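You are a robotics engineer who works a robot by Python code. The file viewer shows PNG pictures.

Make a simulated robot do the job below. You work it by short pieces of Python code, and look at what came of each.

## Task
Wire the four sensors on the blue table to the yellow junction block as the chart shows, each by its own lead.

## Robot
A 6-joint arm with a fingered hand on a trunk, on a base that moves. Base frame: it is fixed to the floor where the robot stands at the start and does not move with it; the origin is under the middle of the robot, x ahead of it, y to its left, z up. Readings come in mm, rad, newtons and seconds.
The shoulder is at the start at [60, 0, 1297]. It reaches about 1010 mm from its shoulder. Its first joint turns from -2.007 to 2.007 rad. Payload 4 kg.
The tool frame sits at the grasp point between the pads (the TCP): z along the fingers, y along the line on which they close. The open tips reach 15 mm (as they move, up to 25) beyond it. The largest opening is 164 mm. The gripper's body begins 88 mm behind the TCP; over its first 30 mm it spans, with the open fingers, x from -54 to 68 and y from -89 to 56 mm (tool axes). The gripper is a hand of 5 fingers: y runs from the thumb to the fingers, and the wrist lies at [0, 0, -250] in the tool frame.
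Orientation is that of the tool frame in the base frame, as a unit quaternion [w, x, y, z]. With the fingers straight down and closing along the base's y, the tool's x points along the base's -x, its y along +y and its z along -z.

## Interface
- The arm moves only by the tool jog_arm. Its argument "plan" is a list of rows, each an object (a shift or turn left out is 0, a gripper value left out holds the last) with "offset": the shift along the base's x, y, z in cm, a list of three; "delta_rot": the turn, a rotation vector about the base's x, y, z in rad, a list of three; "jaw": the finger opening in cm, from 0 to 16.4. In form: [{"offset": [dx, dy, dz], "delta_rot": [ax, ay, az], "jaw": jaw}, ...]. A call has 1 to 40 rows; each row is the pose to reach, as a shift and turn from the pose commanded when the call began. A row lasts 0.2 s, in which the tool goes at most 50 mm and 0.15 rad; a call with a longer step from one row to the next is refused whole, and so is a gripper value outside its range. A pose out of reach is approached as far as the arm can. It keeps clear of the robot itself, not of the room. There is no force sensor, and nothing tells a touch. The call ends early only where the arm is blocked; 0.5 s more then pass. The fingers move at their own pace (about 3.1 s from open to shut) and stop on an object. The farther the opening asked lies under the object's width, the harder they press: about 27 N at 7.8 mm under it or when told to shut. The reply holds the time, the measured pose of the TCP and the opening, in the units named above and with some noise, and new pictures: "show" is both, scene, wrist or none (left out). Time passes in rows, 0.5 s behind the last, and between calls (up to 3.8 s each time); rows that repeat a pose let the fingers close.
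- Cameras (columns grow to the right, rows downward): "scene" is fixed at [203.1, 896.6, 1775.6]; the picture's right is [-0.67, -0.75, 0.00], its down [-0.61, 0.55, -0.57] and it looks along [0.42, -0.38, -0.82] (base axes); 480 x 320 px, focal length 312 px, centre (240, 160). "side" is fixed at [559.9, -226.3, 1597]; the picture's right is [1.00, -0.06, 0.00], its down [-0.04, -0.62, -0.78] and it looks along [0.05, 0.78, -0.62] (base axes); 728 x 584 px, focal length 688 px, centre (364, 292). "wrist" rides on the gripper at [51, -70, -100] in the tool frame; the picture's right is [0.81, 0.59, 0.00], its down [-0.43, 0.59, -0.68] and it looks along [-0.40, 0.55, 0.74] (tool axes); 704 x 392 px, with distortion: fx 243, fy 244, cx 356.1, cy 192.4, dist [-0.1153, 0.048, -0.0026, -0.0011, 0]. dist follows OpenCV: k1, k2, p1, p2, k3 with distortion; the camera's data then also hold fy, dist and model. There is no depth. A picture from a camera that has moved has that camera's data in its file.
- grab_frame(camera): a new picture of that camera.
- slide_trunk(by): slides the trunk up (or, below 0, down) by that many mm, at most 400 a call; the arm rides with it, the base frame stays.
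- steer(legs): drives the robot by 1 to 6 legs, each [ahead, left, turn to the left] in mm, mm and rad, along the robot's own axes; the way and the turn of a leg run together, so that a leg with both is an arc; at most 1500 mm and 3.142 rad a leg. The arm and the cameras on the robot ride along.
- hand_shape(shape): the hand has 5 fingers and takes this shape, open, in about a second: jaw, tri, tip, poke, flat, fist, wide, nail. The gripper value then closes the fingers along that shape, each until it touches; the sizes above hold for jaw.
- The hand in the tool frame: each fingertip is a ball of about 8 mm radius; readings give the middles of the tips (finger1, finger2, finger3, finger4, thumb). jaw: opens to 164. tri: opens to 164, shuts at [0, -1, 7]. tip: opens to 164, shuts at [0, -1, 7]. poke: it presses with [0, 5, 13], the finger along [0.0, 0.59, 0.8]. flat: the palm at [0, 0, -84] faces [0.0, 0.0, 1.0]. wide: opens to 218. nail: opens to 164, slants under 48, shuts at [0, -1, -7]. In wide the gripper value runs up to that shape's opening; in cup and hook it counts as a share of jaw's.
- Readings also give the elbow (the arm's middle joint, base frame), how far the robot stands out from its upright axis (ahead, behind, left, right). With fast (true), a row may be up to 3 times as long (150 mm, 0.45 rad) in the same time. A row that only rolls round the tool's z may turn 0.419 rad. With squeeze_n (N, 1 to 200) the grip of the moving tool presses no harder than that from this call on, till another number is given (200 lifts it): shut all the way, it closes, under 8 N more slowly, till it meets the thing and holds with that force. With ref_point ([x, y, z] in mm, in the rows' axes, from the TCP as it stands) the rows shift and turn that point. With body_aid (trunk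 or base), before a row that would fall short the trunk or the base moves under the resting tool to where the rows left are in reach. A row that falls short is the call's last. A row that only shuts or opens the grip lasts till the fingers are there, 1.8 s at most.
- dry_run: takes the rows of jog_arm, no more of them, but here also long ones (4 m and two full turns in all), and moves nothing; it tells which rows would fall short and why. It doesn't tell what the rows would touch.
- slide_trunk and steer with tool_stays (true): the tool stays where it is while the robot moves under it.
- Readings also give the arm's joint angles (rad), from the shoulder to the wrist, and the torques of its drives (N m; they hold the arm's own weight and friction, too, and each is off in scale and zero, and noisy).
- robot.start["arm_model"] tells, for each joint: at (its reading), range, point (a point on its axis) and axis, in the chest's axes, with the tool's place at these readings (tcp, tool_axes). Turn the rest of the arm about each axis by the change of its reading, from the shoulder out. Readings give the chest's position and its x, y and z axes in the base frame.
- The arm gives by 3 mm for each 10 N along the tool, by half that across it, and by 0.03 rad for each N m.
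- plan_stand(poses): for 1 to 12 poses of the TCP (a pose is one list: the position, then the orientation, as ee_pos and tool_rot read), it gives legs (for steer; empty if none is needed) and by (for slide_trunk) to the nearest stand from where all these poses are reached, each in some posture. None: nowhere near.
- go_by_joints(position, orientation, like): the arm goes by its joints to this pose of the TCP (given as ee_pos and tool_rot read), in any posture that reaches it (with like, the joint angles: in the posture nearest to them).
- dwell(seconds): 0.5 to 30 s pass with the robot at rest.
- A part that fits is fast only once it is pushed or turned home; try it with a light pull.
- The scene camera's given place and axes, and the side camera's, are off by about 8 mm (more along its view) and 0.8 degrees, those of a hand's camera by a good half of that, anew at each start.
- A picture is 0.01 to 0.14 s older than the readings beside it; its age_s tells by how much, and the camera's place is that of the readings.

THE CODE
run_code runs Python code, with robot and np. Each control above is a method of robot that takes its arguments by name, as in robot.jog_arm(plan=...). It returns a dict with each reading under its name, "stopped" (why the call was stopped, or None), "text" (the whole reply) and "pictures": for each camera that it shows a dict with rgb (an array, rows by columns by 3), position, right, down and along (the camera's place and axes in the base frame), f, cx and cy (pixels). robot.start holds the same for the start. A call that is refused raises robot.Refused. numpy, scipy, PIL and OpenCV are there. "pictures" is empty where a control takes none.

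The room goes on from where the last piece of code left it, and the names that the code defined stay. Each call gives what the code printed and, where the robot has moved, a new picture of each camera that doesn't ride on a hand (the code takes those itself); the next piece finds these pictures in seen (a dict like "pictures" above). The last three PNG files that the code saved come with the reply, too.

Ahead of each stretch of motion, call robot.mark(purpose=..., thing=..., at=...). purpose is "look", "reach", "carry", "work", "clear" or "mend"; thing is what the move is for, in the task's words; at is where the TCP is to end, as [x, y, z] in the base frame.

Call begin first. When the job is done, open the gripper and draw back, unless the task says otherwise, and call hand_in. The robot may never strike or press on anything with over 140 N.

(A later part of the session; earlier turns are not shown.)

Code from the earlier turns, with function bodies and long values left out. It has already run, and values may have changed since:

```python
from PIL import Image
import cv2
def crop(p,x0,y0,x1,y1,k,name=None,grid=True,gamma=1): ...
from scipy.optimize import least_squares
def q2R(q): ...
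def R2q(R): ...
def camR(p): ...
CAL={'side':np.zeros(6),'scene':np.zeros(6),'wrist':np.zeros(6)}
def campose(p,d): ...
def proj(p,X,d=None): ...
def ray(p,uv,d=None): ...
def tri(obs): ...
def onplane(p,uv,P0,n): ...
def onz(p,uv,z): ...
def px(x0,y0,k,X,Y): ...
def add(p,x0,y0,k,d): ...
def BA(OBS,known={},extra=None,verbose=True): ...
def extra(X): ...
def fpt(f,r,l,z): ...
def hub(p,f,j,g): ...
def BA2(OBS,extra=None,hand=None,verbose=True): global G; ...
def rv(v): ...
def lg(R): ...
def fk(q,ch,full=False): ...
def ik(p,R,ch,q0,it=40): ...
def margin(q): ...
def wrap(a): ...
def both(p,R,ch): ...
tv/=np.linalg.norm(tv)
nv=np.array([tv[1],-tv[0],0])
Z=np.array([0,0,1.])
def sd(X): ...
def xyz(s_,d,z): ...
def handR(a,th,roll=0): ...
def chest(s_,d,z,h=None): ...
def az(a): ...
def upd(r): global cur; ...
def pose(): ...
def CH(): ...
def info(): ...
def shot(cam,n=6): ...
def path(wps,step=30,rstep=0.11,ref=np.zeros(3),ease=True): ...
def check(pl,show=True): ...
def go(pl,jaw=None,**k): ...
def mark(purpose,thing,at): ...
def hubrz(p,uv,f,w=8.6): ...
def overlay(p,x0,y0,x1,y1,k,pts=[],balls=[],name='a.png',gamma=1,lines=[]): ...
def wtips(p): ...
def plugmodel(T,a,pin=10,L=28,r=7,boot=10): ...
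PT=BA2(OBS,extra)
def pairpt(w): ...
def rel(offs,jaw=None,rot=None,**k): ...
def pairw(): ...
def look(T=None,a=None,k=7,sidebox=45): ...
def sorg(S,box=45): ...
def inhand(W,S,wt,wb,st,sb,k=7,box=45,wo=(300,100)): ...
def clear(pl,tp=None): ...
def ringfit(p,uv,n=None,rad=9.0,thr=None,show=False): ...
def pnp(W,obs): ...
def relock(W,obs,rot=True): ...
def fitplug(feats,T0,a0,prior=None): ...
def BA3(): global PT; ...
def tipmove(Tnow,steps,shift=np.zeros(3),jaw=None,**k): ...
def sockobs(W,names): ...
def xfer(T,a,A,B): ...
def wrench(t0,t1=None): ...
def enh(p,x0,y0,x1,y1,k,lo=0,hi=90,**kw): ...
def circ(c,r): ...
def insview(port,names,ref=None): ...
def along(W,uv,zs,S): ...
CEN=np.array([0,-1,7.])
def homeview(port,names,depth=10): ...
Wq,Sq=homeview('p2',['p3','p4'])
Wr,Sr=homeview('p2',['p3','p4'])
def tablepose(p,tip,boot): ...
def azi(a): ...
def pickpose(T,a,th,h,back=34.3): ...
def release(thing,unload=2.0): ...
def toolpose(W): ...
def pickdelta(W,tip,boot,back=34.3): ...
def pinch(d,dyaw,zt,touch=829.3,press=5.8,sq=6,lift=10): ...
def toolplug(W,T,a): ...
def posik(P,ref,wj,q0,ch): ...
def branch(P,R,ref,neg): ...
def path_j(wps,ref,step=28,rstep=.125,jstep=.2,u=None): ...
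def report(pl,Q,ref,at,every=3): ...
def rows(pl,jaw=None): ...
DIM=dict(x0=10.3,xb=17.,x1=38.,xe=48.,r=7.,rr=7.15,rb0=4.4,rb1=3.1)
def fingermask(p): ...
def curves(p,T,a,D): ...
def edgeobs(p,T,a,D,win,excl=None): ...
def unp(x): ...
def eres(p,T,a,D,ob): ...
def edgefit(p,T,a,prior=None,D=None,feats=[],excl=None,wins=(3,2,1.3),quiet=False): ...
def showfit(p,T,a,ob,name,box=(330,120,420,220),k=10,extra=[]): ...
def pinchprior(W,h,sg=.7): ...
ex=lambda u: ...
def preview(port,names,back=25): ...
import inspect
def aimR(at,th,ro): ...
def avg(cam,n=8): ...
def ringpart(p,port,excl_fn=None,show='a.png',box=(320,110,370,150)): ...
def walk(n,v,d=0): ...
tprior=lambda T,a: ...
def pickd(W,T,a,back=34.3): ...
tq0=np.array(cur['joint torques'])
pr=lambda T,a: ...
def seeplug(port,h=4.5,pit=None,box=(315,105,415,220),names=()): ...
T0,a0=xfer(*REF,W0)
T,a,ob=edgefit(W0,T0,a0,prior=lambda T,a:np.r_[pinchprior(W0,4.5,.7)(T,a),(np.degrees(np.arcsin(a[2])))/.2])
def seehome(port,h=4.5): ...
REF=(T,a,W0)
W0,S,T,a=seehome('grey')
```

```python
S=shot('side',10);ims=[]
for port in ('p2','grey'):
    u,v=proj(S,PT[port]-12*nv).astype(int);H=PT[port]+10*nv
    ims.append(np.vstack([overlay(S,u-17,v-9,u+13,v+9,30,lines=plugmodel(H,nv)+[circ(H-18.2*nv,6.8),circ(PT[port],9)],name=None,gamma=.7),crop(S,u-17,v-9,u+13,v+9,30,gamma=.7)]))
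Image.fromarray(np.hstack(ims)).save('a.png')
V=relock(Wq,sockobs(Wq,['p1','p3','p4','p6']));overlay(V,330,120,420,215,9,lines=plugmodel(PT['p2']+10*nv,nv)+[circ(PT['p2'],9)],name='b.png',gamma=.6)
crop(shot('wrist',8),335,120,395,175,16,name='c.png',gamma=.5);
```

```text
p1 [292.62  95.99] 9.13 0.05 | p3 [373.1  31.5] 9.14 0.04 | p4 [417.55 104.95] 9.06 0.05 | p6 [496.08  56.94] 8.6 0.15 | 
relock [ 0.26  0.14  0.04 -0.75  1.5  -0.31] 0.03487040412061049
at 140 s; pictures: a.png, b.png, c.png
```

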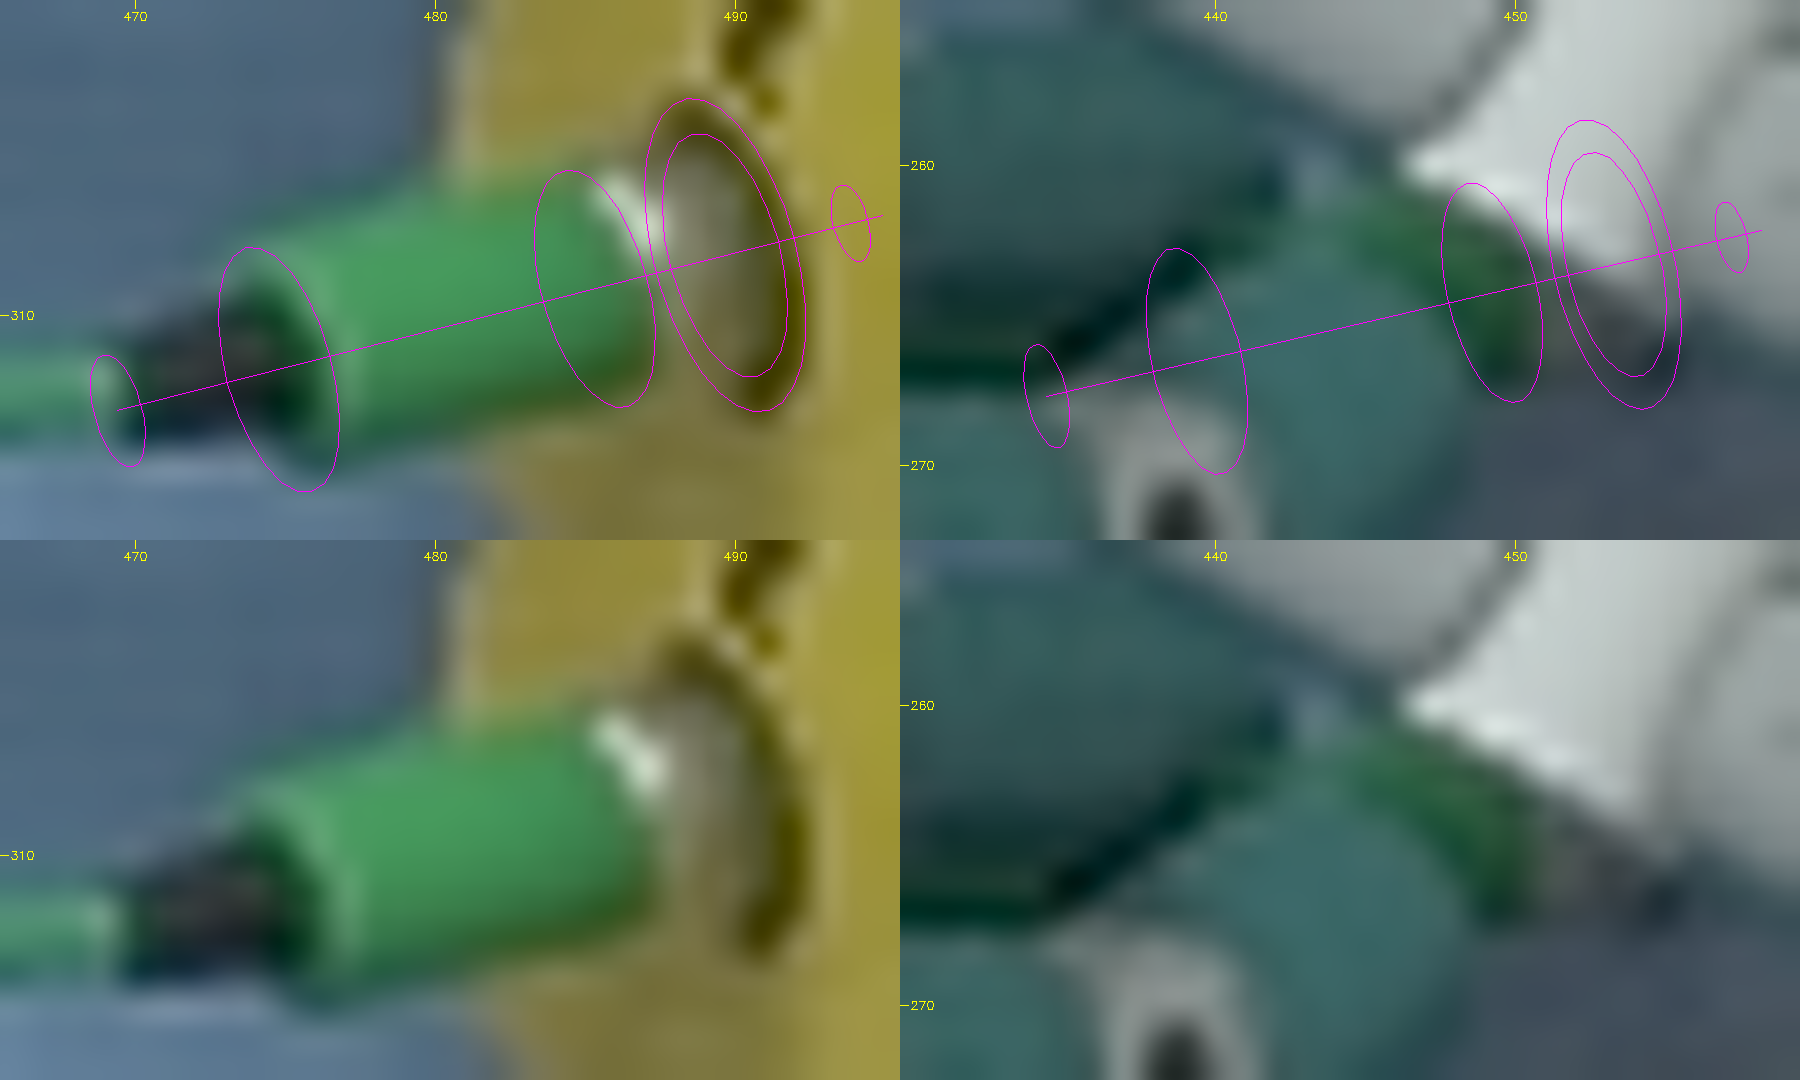

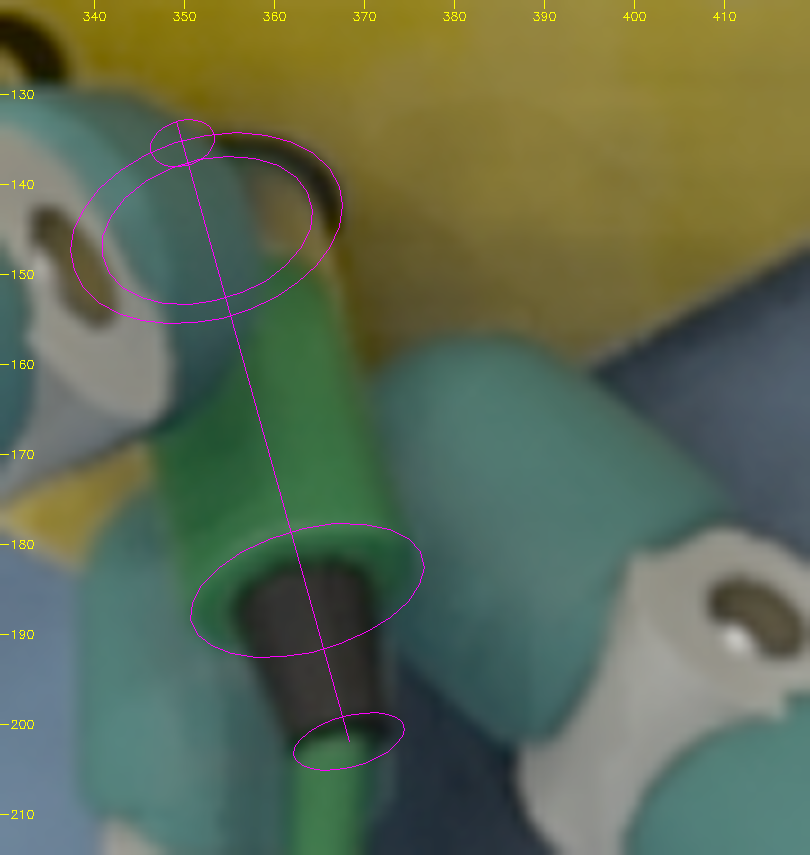

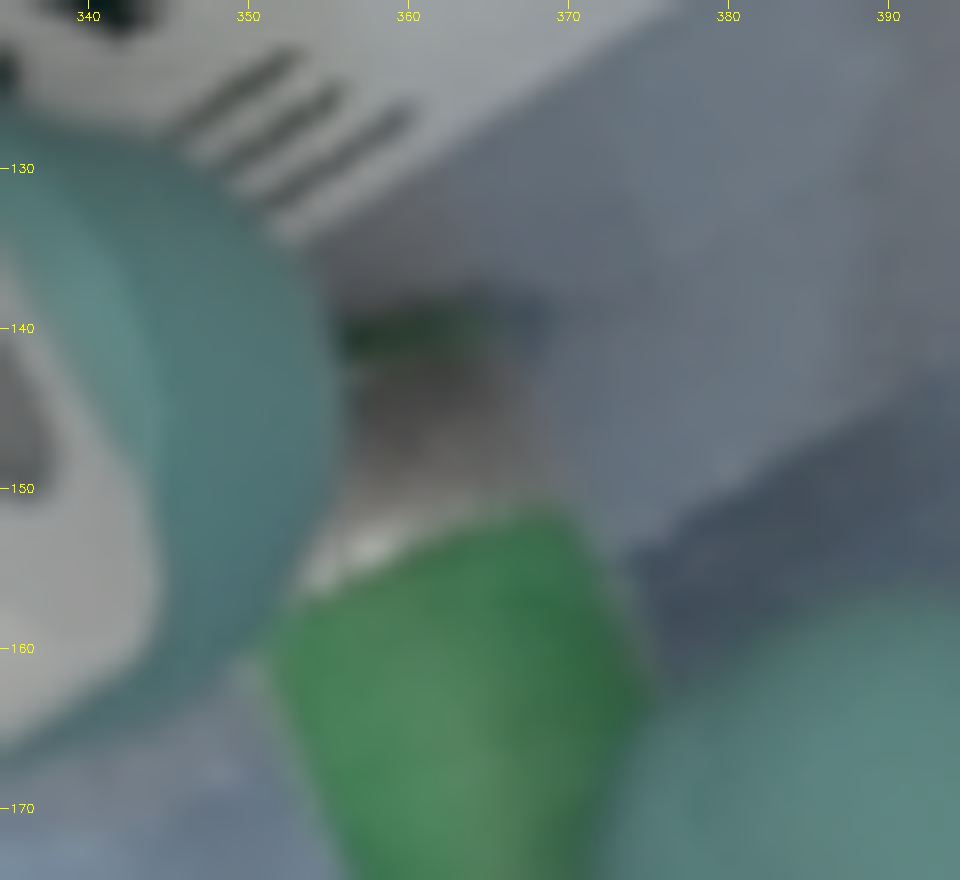

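```python
REF=(T,a,W0);w=-tv*np.radians(4)
tipmove(pairw(),[(-1.5*nv-.3*Z,w*.2),(-2.8*nv-.6*Z,w*.5),(-2.8*nv-.8*Z,w*.8),(-2.4*nv-.9*Z,w)]);wrench(tq0)
print('pair',sd(pairw())-sd(PT['grey']))
W0,S,T,a=seehome('grey')
```

```text
t 141.6 stopped None tcp [770.1 768.7 883.3] sd [201.31  20.65 883.3 ] w 16.9 q [-36.  70.   0.  83.  58. -32. 151.] 
 tips [[112.9, -41.6, -12.6], [11.0, 12.2, 7.1], [-10.5, 12.8, 7.0], [-110.0, -38.2, -8.7], [0.0, -16.0, 5.5]] 
 torq [5.64, -37.62, 0.93, -18.09, -1.65, -4.11, -0.15]
force by hand: push 24.1 left 2.4 up -0.4
pair [ 0.75 25.88  6.16]
fit: tip [200.74 -11.93 864.45] yaw -0.0 pitch 0.0 n 44 rms 0.12 sig [0.12 0.24 0.43] [0.29 0.2 ]
[ 0.41 -9.03  1.46]
tip in tool [ 0.11 -5.51 36.87] theta 51.2 yaw 0.2 pinch behind tip 34.5 pair above axis 4.6 lat 0.3
at 142 s; pictures: scene, side, a.png, b.png
```

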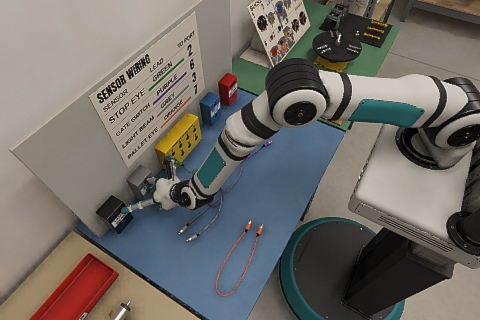

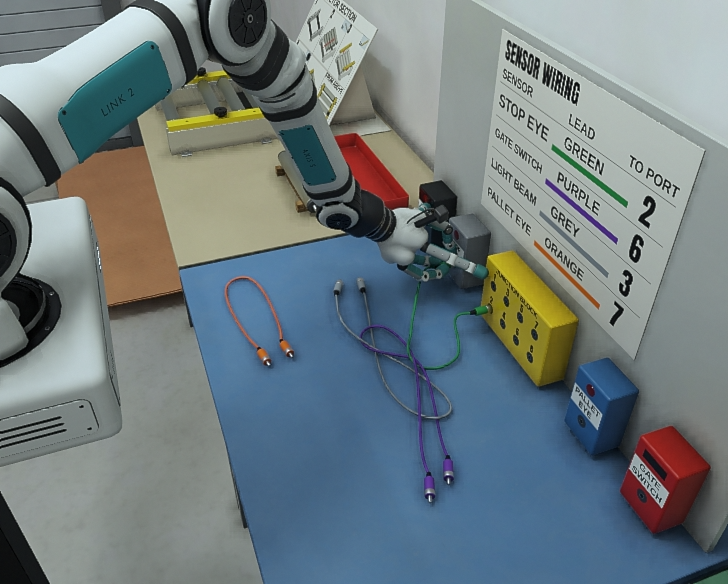

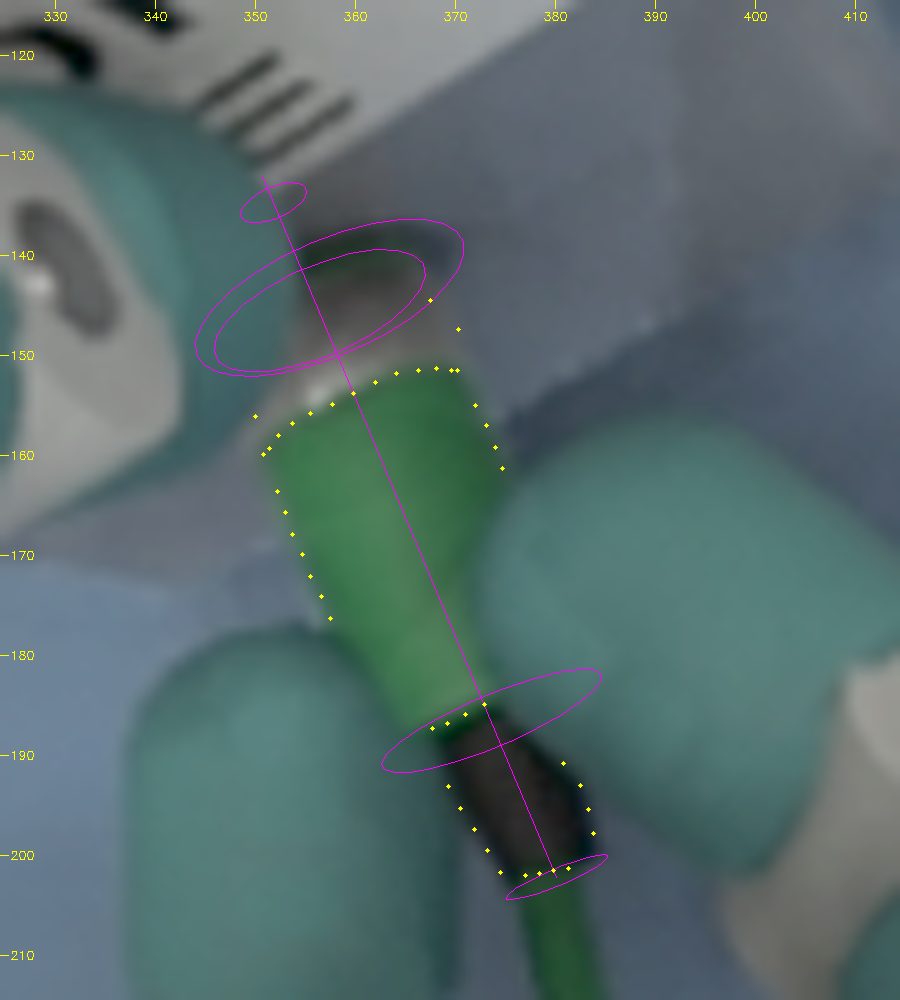

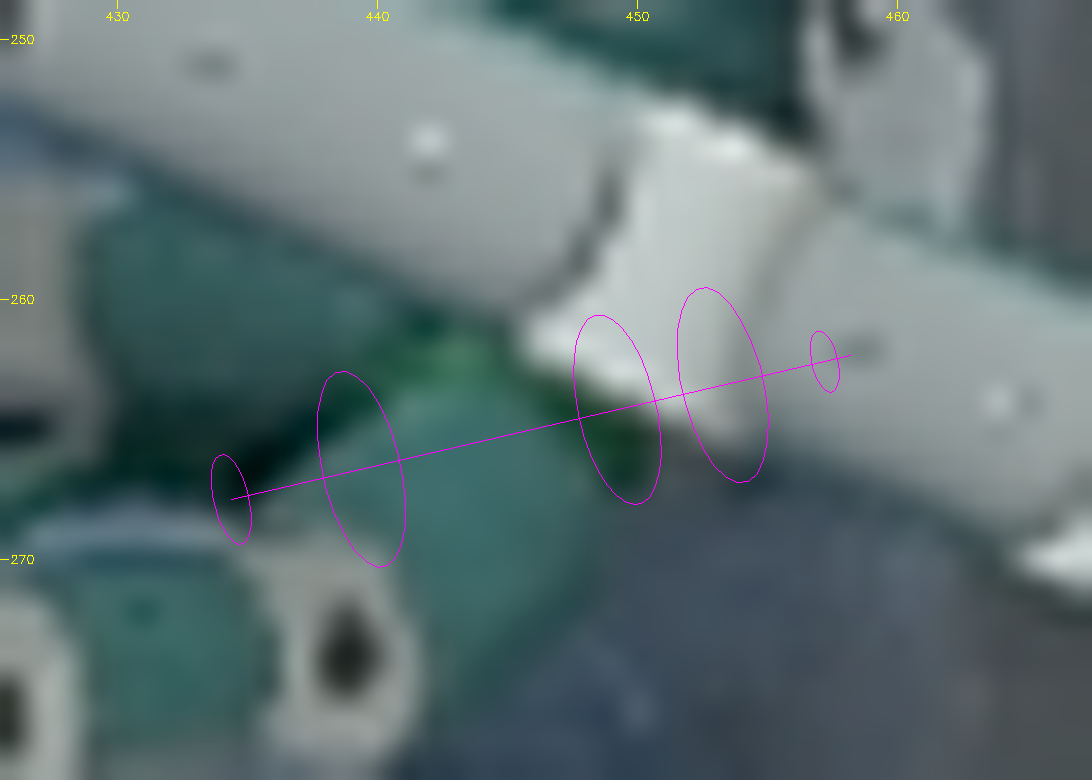

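```python
REF=(T,a,W0);w=-tv*np.radians(6)
tipmove(pairw(),[(-4*nv-.8*Z,w*0),(-8*nv-1.8*Z,w*.2),(-9.5*nv-2.4*Z,w*.6),(-9.5*nv-2.6*Z,w),(-7*nv-2.2*Z,w),(-4*nv-1.8*Z,w),(-1.5*nv-1.4*Z,w),(-.3*nv-1.2*Z,w)]);wrench(tq0)
print('pair',sd(pairw())-sd(PT['grey']))
W0,S,T,a=seehome('grey')
```

```text
t 143.7 stopped None tcp [769.7 768.6 882.5] sd [201.34  21.06 882.5 ] w 16.9 q [-36.  72.   0.  84.  52. -39. 157.] 
 tips [[112.7, -37.3, -10.8], [11.0, 12.2, 7.1], [-10.5, 12.3, 6.7], [-113.3, -36.1, -10.5], [-0.6, -17.7, 6.4]] 
 torq [5.87, -37.05, 0.91, -16.36, -1.12, -4.09, -0.13]
force by hand: push 20.6 left 0.1 up 1.5
pair [ 0.68 24.9   5.49]
fit: tip [201.17 -11.34 864.31] yaw 0.7 pitch 0.1 n 41 rms 0.22 sig [0.18 0.3  0.5 ] [0.31 0.21]
[ 0.84 -8.44  1.32]
tip in tool [-0.13 -3.52 37.46] theta 56.7 yaw -0.4 pinch behind tip 34.2 pair above axis 3.6 lat 0.2
at 144 s; pictures: scene, side, a.png, b.png
```

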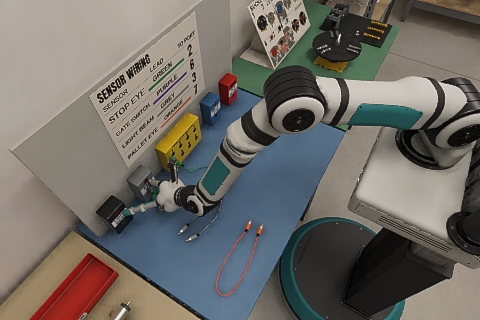

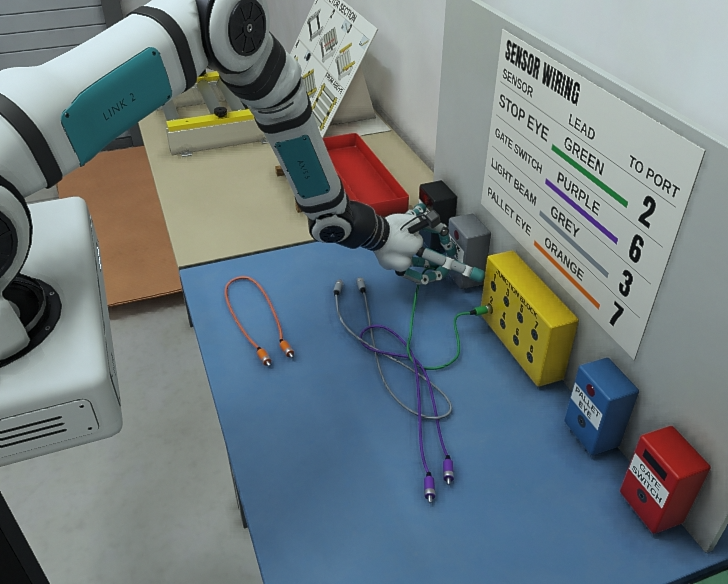

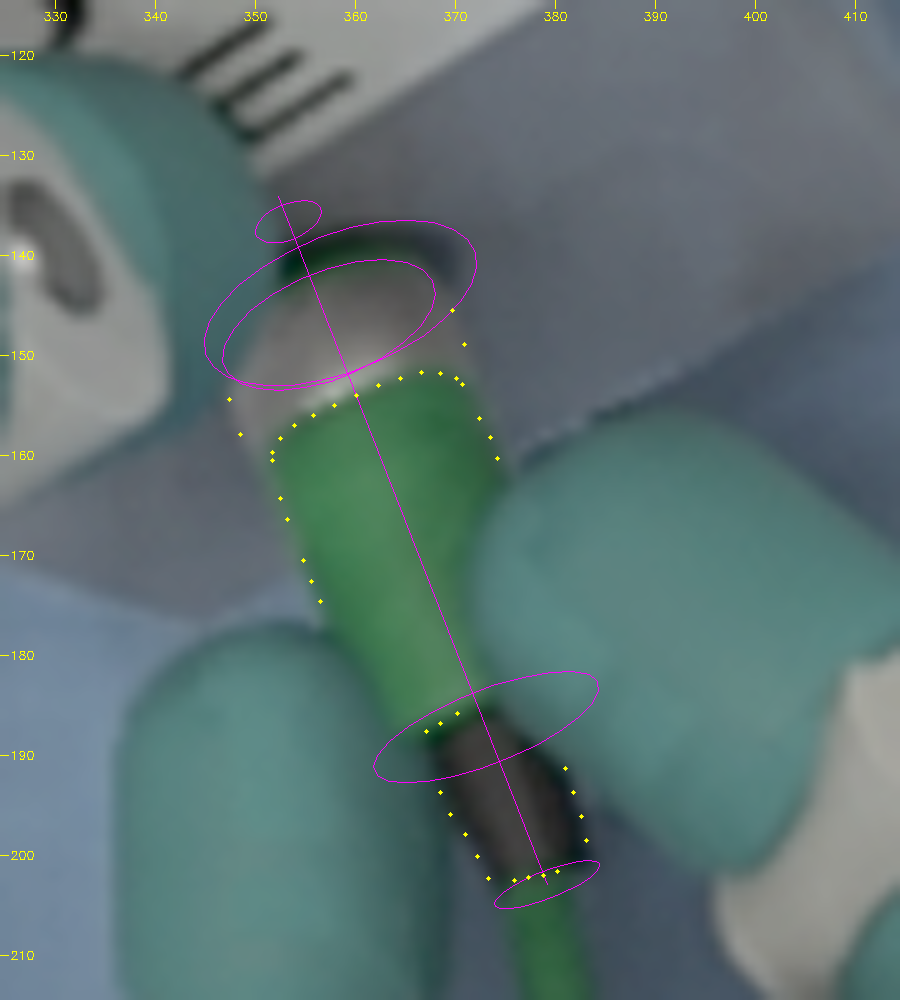

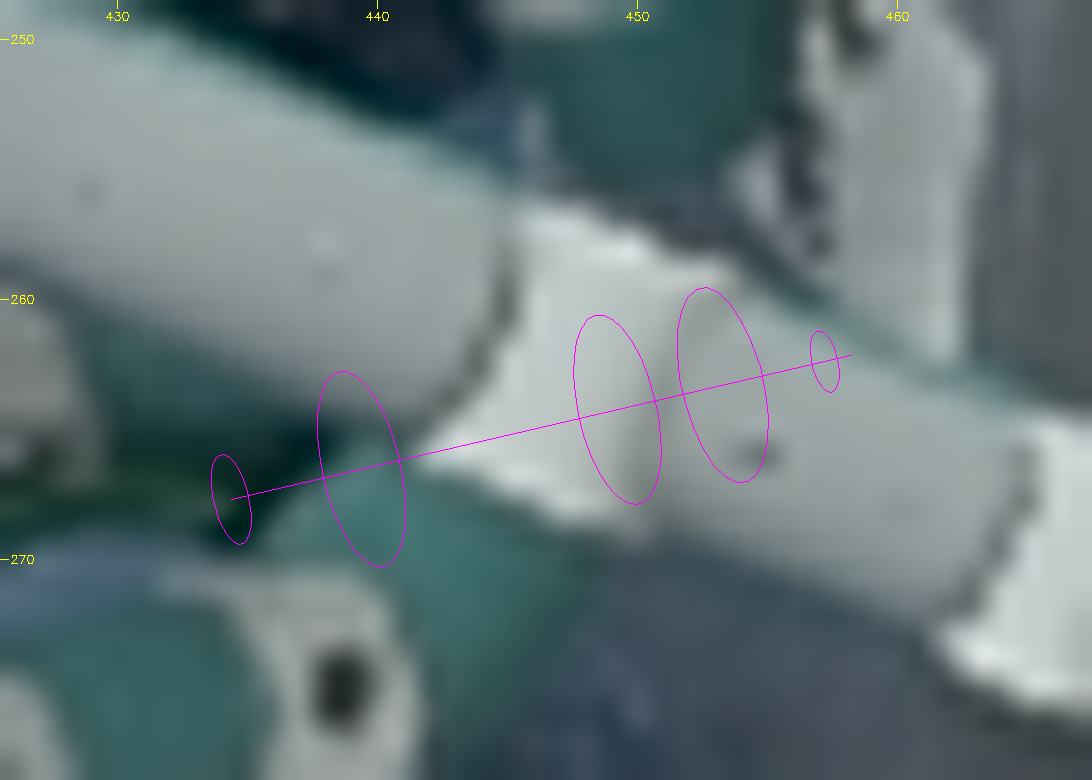

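```python
def depthfit(p,port,d0=9.5,sh0=(0,0),name=None):
    im=np.sqrt(p['rgb'].astype(np.float32)+4);fm=fingermask(p).astype(np.float32)
    smp=lambda I,P:cv2.remap(I,P[None,:,0].astype(np.float32),P[None,:,1].astype(np.float32),cv2.INTER_CUBIC if I.ndim==3 else cv2.INTER_LINEAR)[0]
    c,_=campose(p,CAL[p['name']]);v=c-PT[port];v-=nv*(v@nv);v/=np.linalg.norm(v);e=np.cross(nv,v)
    def arc(x,r,ts): return PT[port]+nv*x+r*(np.outer(np.cos(ts),v)+np.outer(np.sin(ts),e))
    tr=np.radians(np.linspace(-80,80,21));tb=np.radians(np.linspace(-55,55,15))
    x=np.array([*sh0,d0]);ss=np.arange(-3,3.01,.1)
    for it,win in enumerate((2.2,1.4,1.0)):
        ob=[]
        for kind,ts in(('r',tr),('b',tb)):
            f=(lambda t,d:arc(0,9,t)) if kind=='r' else (lambda t,d:arc(d-DIM['xb'],DIM['rr'],t))
            U=proj(p,f(ts,x[2]))+x[:2];U2=proj(p,f(ts+.02,x[2]))+x[:2];c0=proj(p,PT[port])+x[:2]
            for t,u,u2 in zip(ts,U,U2):
                tt=(u2-u)/np.linalg.norm(u2-u);n=np.array([tt[1],-tt[0]]);n*=np.sign(-n[1]*.8+n[0]*-.3) if kind=='b' else np.sign((u-c0)@n)
                if smp(fm,u+np.outer([-2.5,0,2.5],n)).max()>.5: continue
                V=smp(im,u+np.outer(ss,n))
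                if kind=='r': g=(V[12:]-V[:-12]).mean(1)
                else: V=V-V.mean(1,keepdims=True);g=np.linalg.norm(V[12:]-V[:-12],axis=1)
                sc=ss[6:-6];g=np.where(np.abs(sc)<=win,g,0);j=np.argmax(g)
                if g[j]<.35: continue
                wj=np.clip(g-.7*g[j],0,None);ob.append((f,t,u+n*(wj@sc/wj.sum()),n,kind))
        res=lambda x:np.r_[[(proj(p,f(np.array([t]),x[2]))[0]+x[:2]-u)@n/.25 for f,t,u,n,k in ob],x[:2]/2.]
        o=least_squares(res,x,loss='soft_l1');x=o.x
    print(port,'depth',x[2].round(2),'shift',x[:2].round(2),'n',sum(k=='r' for *_,k in ob),sum(k=='b' for *_,k in ob),'rms',np.median(np.abs(o.fun)*.25).round(2))
    u0=proj(p,PT[port]).astype(int);box=(u0[0]-25,u0[1]-20,u0[0]+25,u0[1]+30);cc=crop(p,*box,14,gamma=.6)
    for f,t,u,n,k in ob: cv2.circle(cc,(int((u[0]-box[0]+.5)*14),int((u[1]-box[1]+.5)*14)),2,(255,255,0),-1)
    return x[2],cc
ims=[depthfit(P_,n)[1] for P_,n in[(shot('wrist',6),'grey'),(REF[2],'grey'),(Wq,'p2'),(Wr,'p2')]]
Image.fromarray(np.vstack([np.hstack(ims[:2]),np.hstack(ims[2:])])).save('a.png')
```

```text
grey depth -10.42 shift [   7.12 -225.96] n 8 0 rms 2.29
grey depth -3.74 shift [   9.02 -225.54] n 7 0 rms 2.38
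p2 depth -19.17 shift [   4.25 -223.25] n 9 0 rms 1.2
p2 depth -18.59 shift [   4.19 -225.12] n 9 0 rms 1.09
at 144 s; pictures: a.png
```

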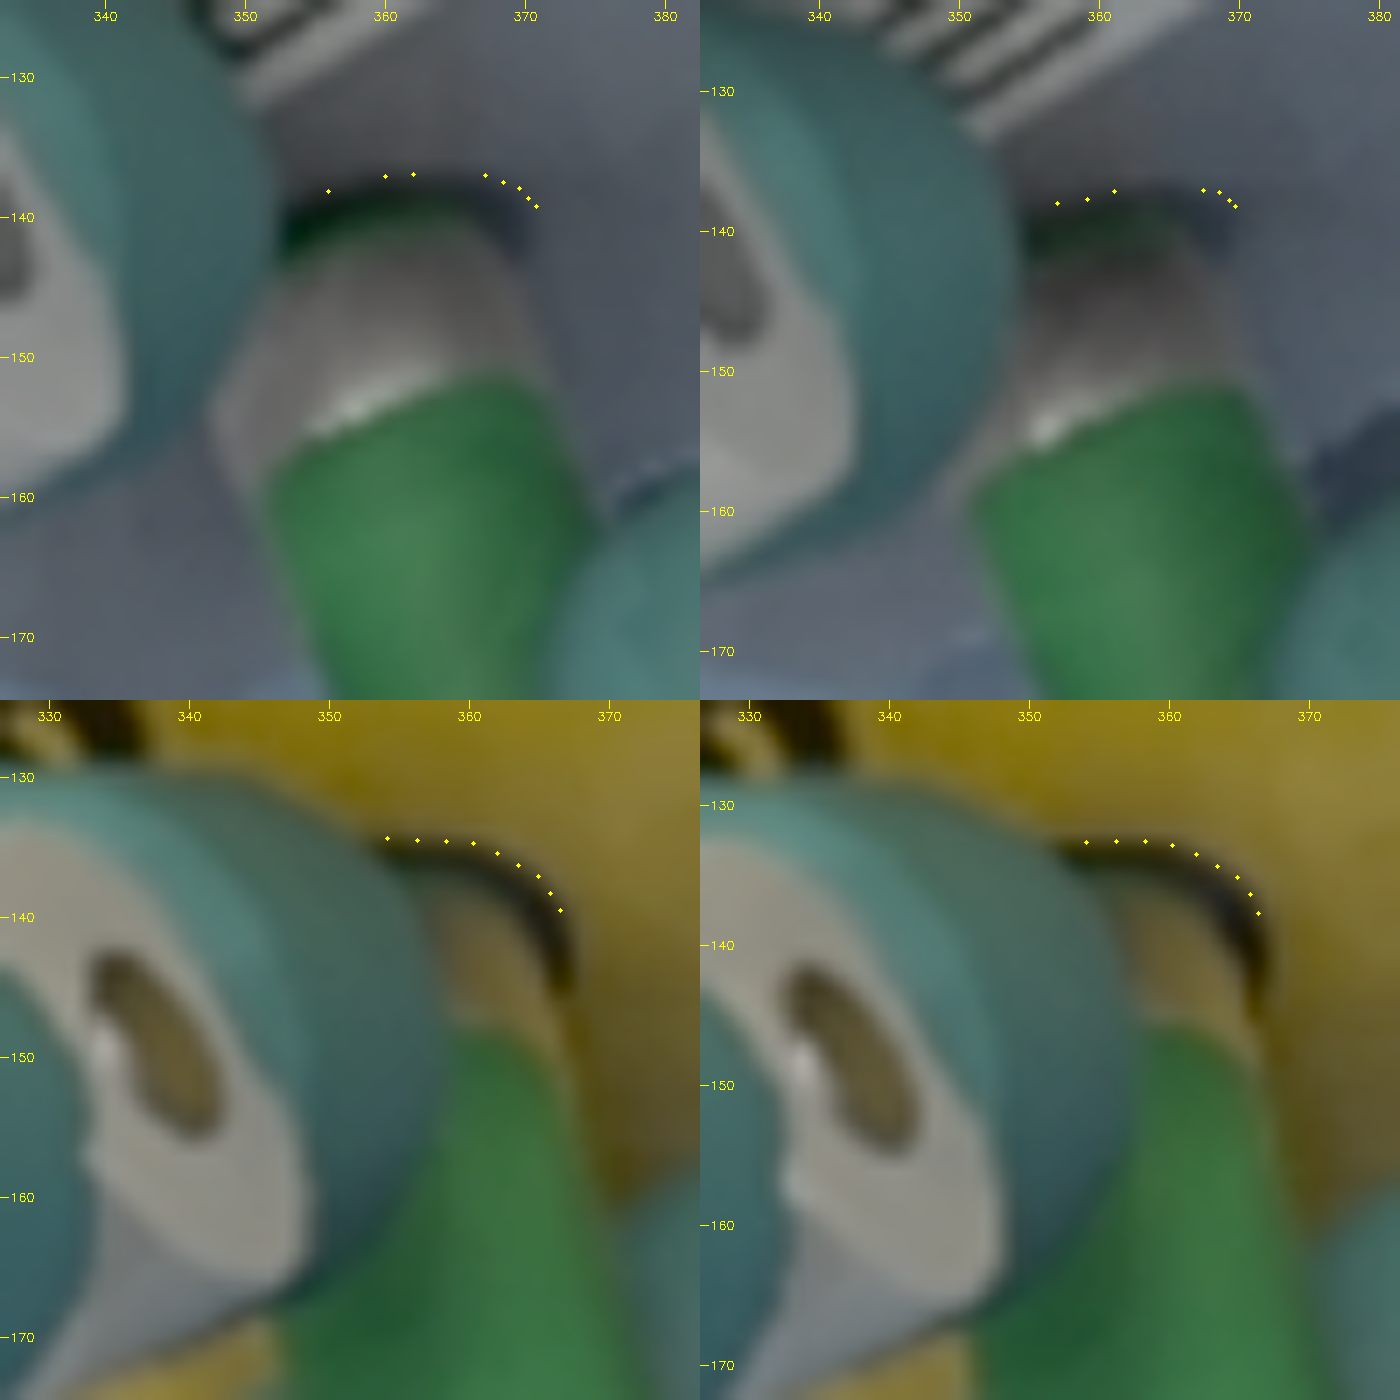

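```python
src=inspect.getsource(depthfit).replace("proj(p,f(np.array([t]),x[2]))[0]","np.ravel(proj(p,f(np.array([t]),x[2])))").replace("if g[j]<.35","if g[j]<.25").replace("if smp(fm,u+np.outer([-2.5,0,2.5],n)).max()>.5: continue","if smp(fm,u+np.outer([-2,0,2],n)).min()>.5: continue")
exec(src)
Wn_=shot('wrist',6)
ims=[depthfit(P_,n)[1] for P_,n in[(Wn_,'grey'),(REF[2],'grey'),(Wq,'p2'),(Wr,'p2')]]
Image.fromarray(np.vstack([np.hstack(ims[:2]),np.hstack(ims[2:])])).save('a.png')
```

```text
grey depth 8.96 shift [-1.29  0.37] n 12 15 rms 0.12
grey depth 9.36 shift [-1.59  0.36] n 12 15 rms 0.16
p2 depth 10.1 shift [-0.66  0.03] n 12 6 rms 0.22
p2 depth 9.72 shift [0.45 0.35] n 11 7 rms 0.28
at 144 s; pictures: a.png
```

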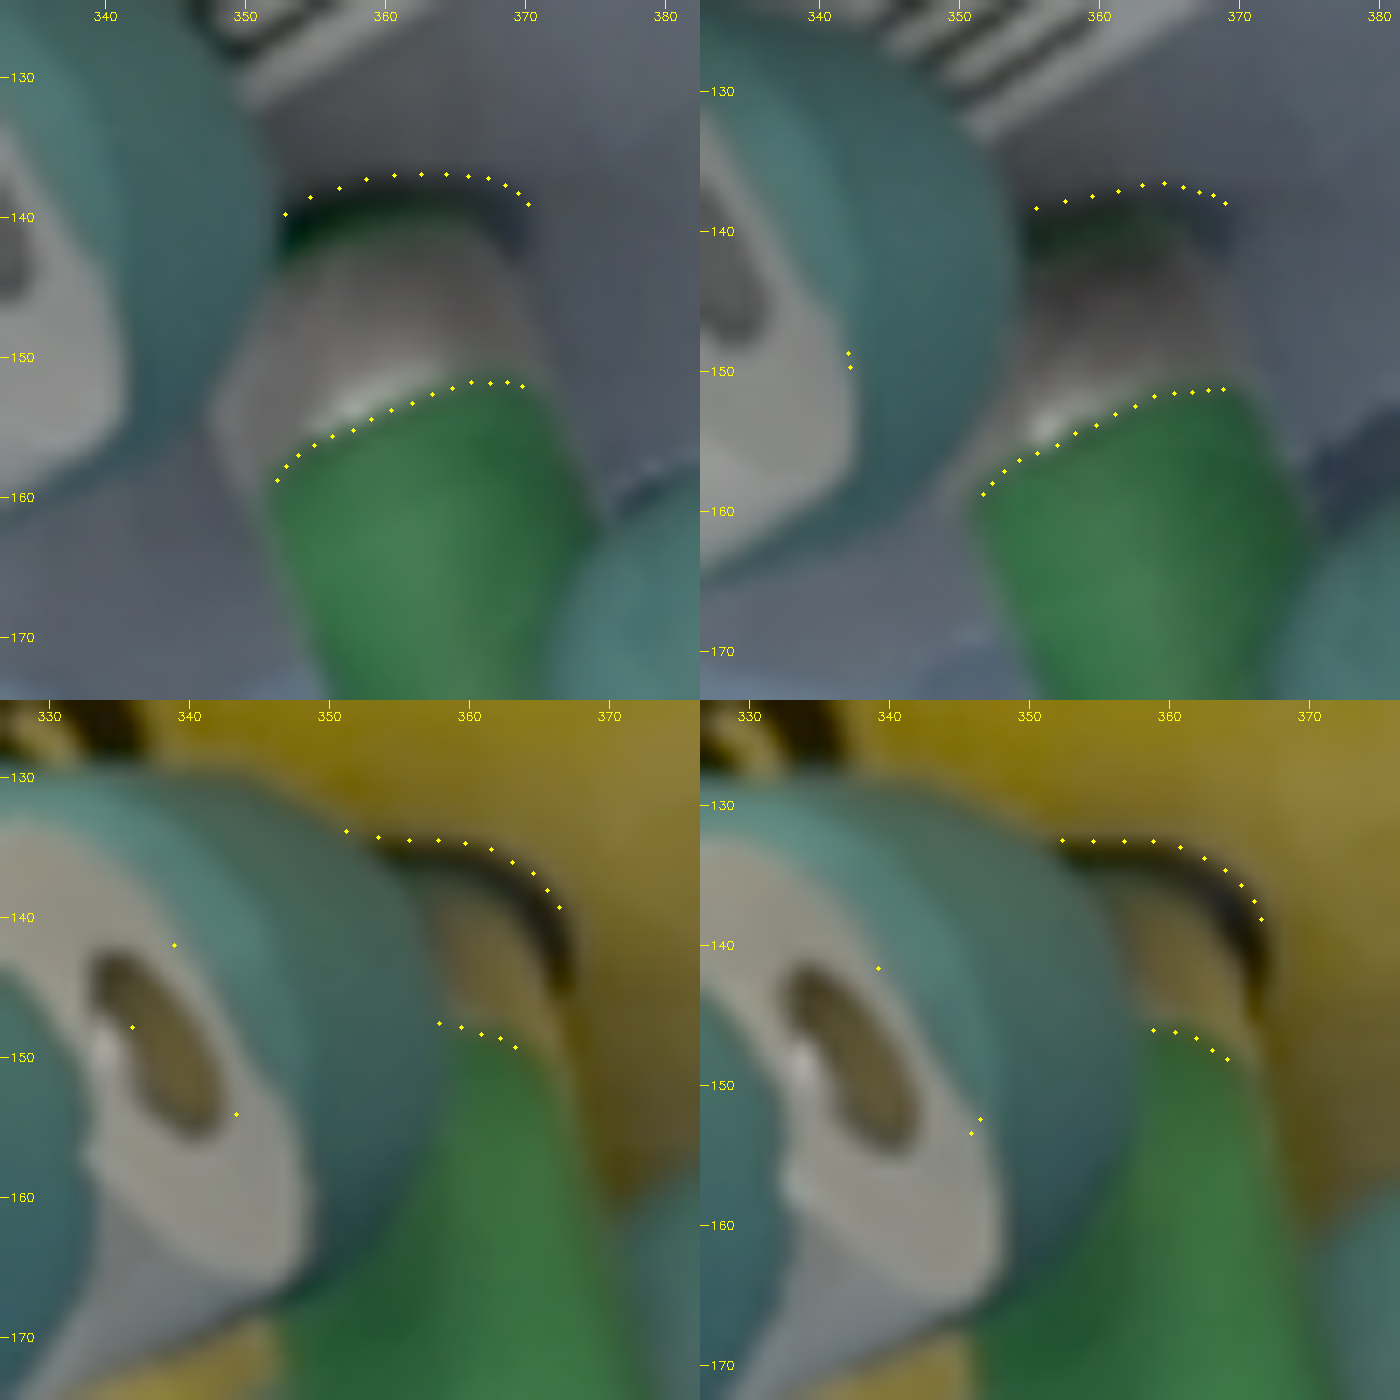

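```python
mark('work','green lead plug into STOP EYE socket',PT['grey']-20*nv)
rel([-5*nv-.7*Z,-9.5*nv-1.7*Z,-13*nv-2*Z,-17*nv-3*Z],jaw=[16,24,32,37],squeeze_n=15)
sh=np.array([0,0,0.])
Rt=handR(nv,np.radians(69),np.radians(-1));Pt=PT['grey']-20.5*nv+.3*tv+.3*Z
pl=path([(Pt,Rt)],step=6,rstep=.07,ref=CEN);check(pl);clear(pl)
go(pl,jaw=37)
W0=shot('wrist',3);overlay(W0,320,110,430,230,8,lines=plugmodel(PT['grey']+9*nv,nv),name='a.png',gamma=.6);print(sd(pose()[0]+pose()[1]@CEN)-sd(PT['grey']))
```

```text
t 145.0 stopped None tcp [764.7 765.9 880.3] sd [200.21  26.63 880.3 ] w 38.7 q [-37.  71.   0.  86.  51. -41. 159.] 
 tips [[112.7, -37.3, -10.8], [11.0, 17.9, 3.9], [-11.6, 17.9, 2.0], [-113.3, -36.1, -10.5], [-0.1, -26.5, 6.5]] 
 torq [-1.58, -29.74, 0.65, -7.94, -0.58, -1.43, -0.07]
rows 4 margin deg 8.4 err 0.0 max dq 0.07 min|j6| 44.0 end q [-39.  80.   0.  80.  47. -54. 164.] wrist min d,z 243.0 954.0
tips min d [17. 27. 29. 18.  7.] min z [906. 847. 847. 900. 887.]
t 146.4 stopped None tcp [762.8 767.  865.8] sd [201.82  28.12 865.8 ] w 37.2 q [-39.  79.   0.  81.  46. -55. 164.] 
 tips [[112.7, -37.3, -10.8], [11.4, 23.7, 5.8], [-10.7, 24.2, 6.4], [-113.3, -36.1, -10.5], [-0.2, -27.1, 5.7]] 
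 torq [-0.1, -28.39, 0.77, -7.84, -0.47, -1.58, -0.06]
 miss [-3.81  0.05  0.94] [-0.15 -0.02  0.22]
[ 1.48 24.13  1.24]
at 147 s; pictures: scene, side, a.png
```

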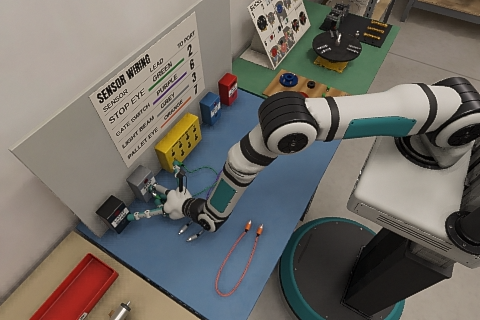

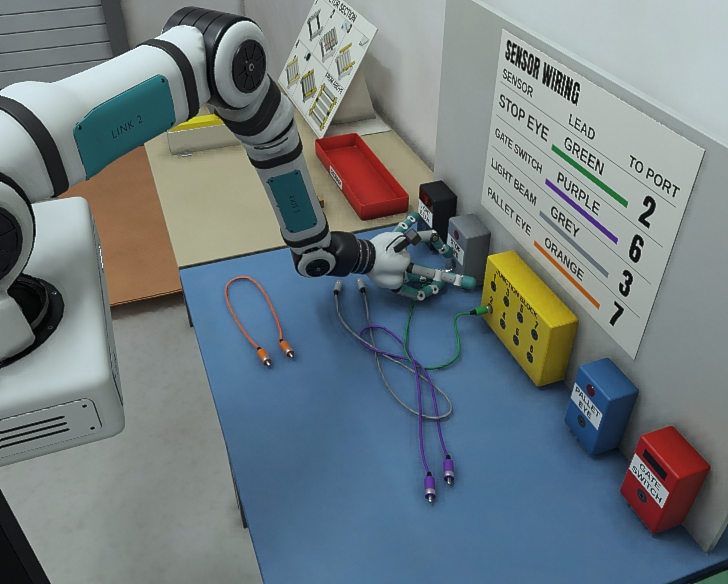

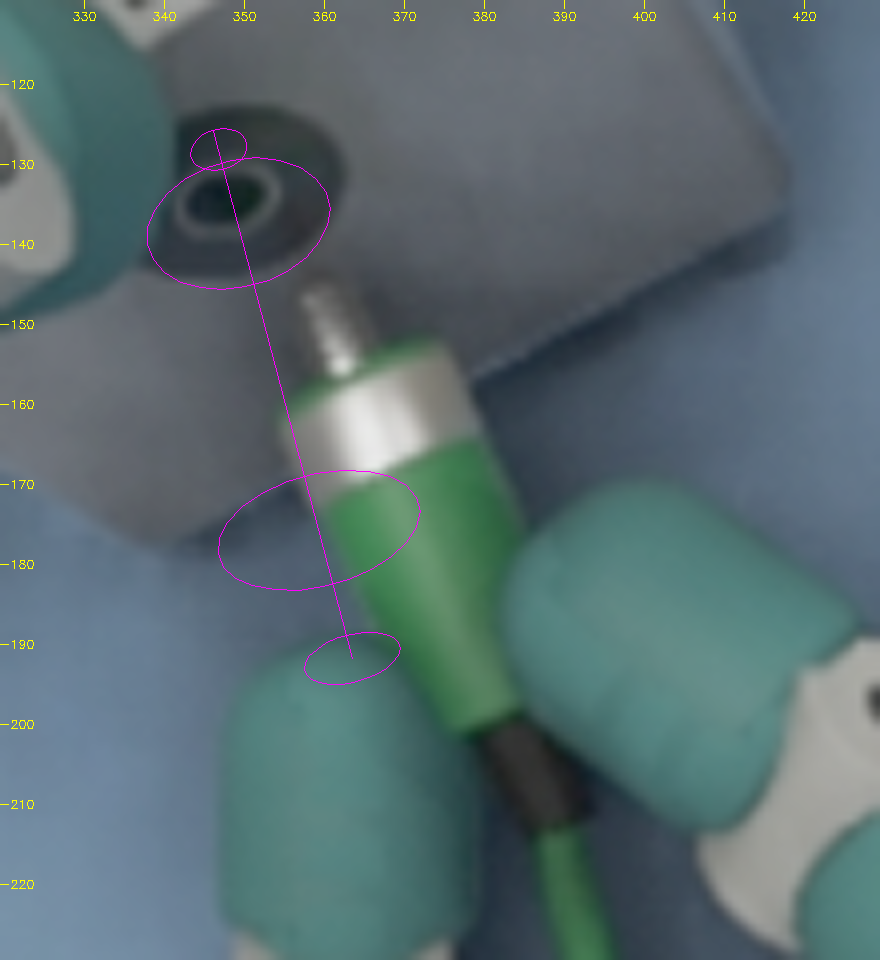

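```python
r=upd(robot.dwell(seconds=0.5));info()
W0=shot('wrist',4);S=shot('side',6)
ob=sockobs(W0,['grey']) or {'grey':ringpart(W0,'grey')};W=relock(W0,ob)
e,R=toolpose(W);m=e+R@((W['tips'][1]+W['tips'][2])/2);print('pair',sd(m)-sd(PT['grey']))
a0=rv(-tv*np.radians(18))@nv
T,a=fitplug([(W,np.array([358.7,144.8]),0,.4),(W,np.array([389.5,212.5]),48,.4)],m+35*a0,a0,prior=pinchprior(W,4.5,1))
T,a,ob=edgefit(W,T,a,prior=pinchprior(W,4.5,1));print(sd(T)-sd(PT['grey']));toolplug(W,T,a)
showfit(W,T,a,ob,'a.png',box=(325,115,425,230),k=9,extra=[circ(PT['grey'],9)])
overlay(S,415,250,470,295,20,lines=plugmodel(T,a)+[circ(T-18.2*a,6.8),circ(PT['grey'],9)],name='b.png',gamma=.7);
```

```text
t 147.1 stopped None tcp [762.6 766.9 865.4] sd [201.78  28.35 865.4 ] w 36.1 q [-39.  79.   0.  81.  47. -54. 164.] 
 tips [[112.7, -37.3, -10.8], [11.4, 23.7, 5.8], [-11.2, 22.4, 6.1], [-113.3, -36.1, -10.5], [-0.2, -27.1, 5.7]] 
 torq [0.02, -29.8, 0.71, -8.48, -0.56, -1.73, -0.11]
grey [347.25 133.76] 9.08 0.11 | 
relock [-1.1  -0.2  -1.05 -0.4   0.8   0.27] 0.004519528625877456
pair [ -0.42  34.07 -20.82]
tip sd [201.07  -3.59 848.4 ] yaw rel 1.8 pitch 17.4 res [ 0.   -0.    0.01 -0.01 -0.02  0.07] sig [0.36 0.43 0.72] [0.67 1.63]
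fit: tip [198.12   1.03 858.27] yaw -2.9 pitch 33.4 n 40 rms 0.15 sig [0.61 0.77 1.44] [0.85 1.82]
[-2.21  3.93 -4.71]
tip in tool [ 2.21 -2.87 28.2 ] theta 35.3 yaw 3.1 pinch behind tip 34.1 pair above axis 3.2 lat -0.3
at 147 s; pictures: scene, side, a.png, b.png
```

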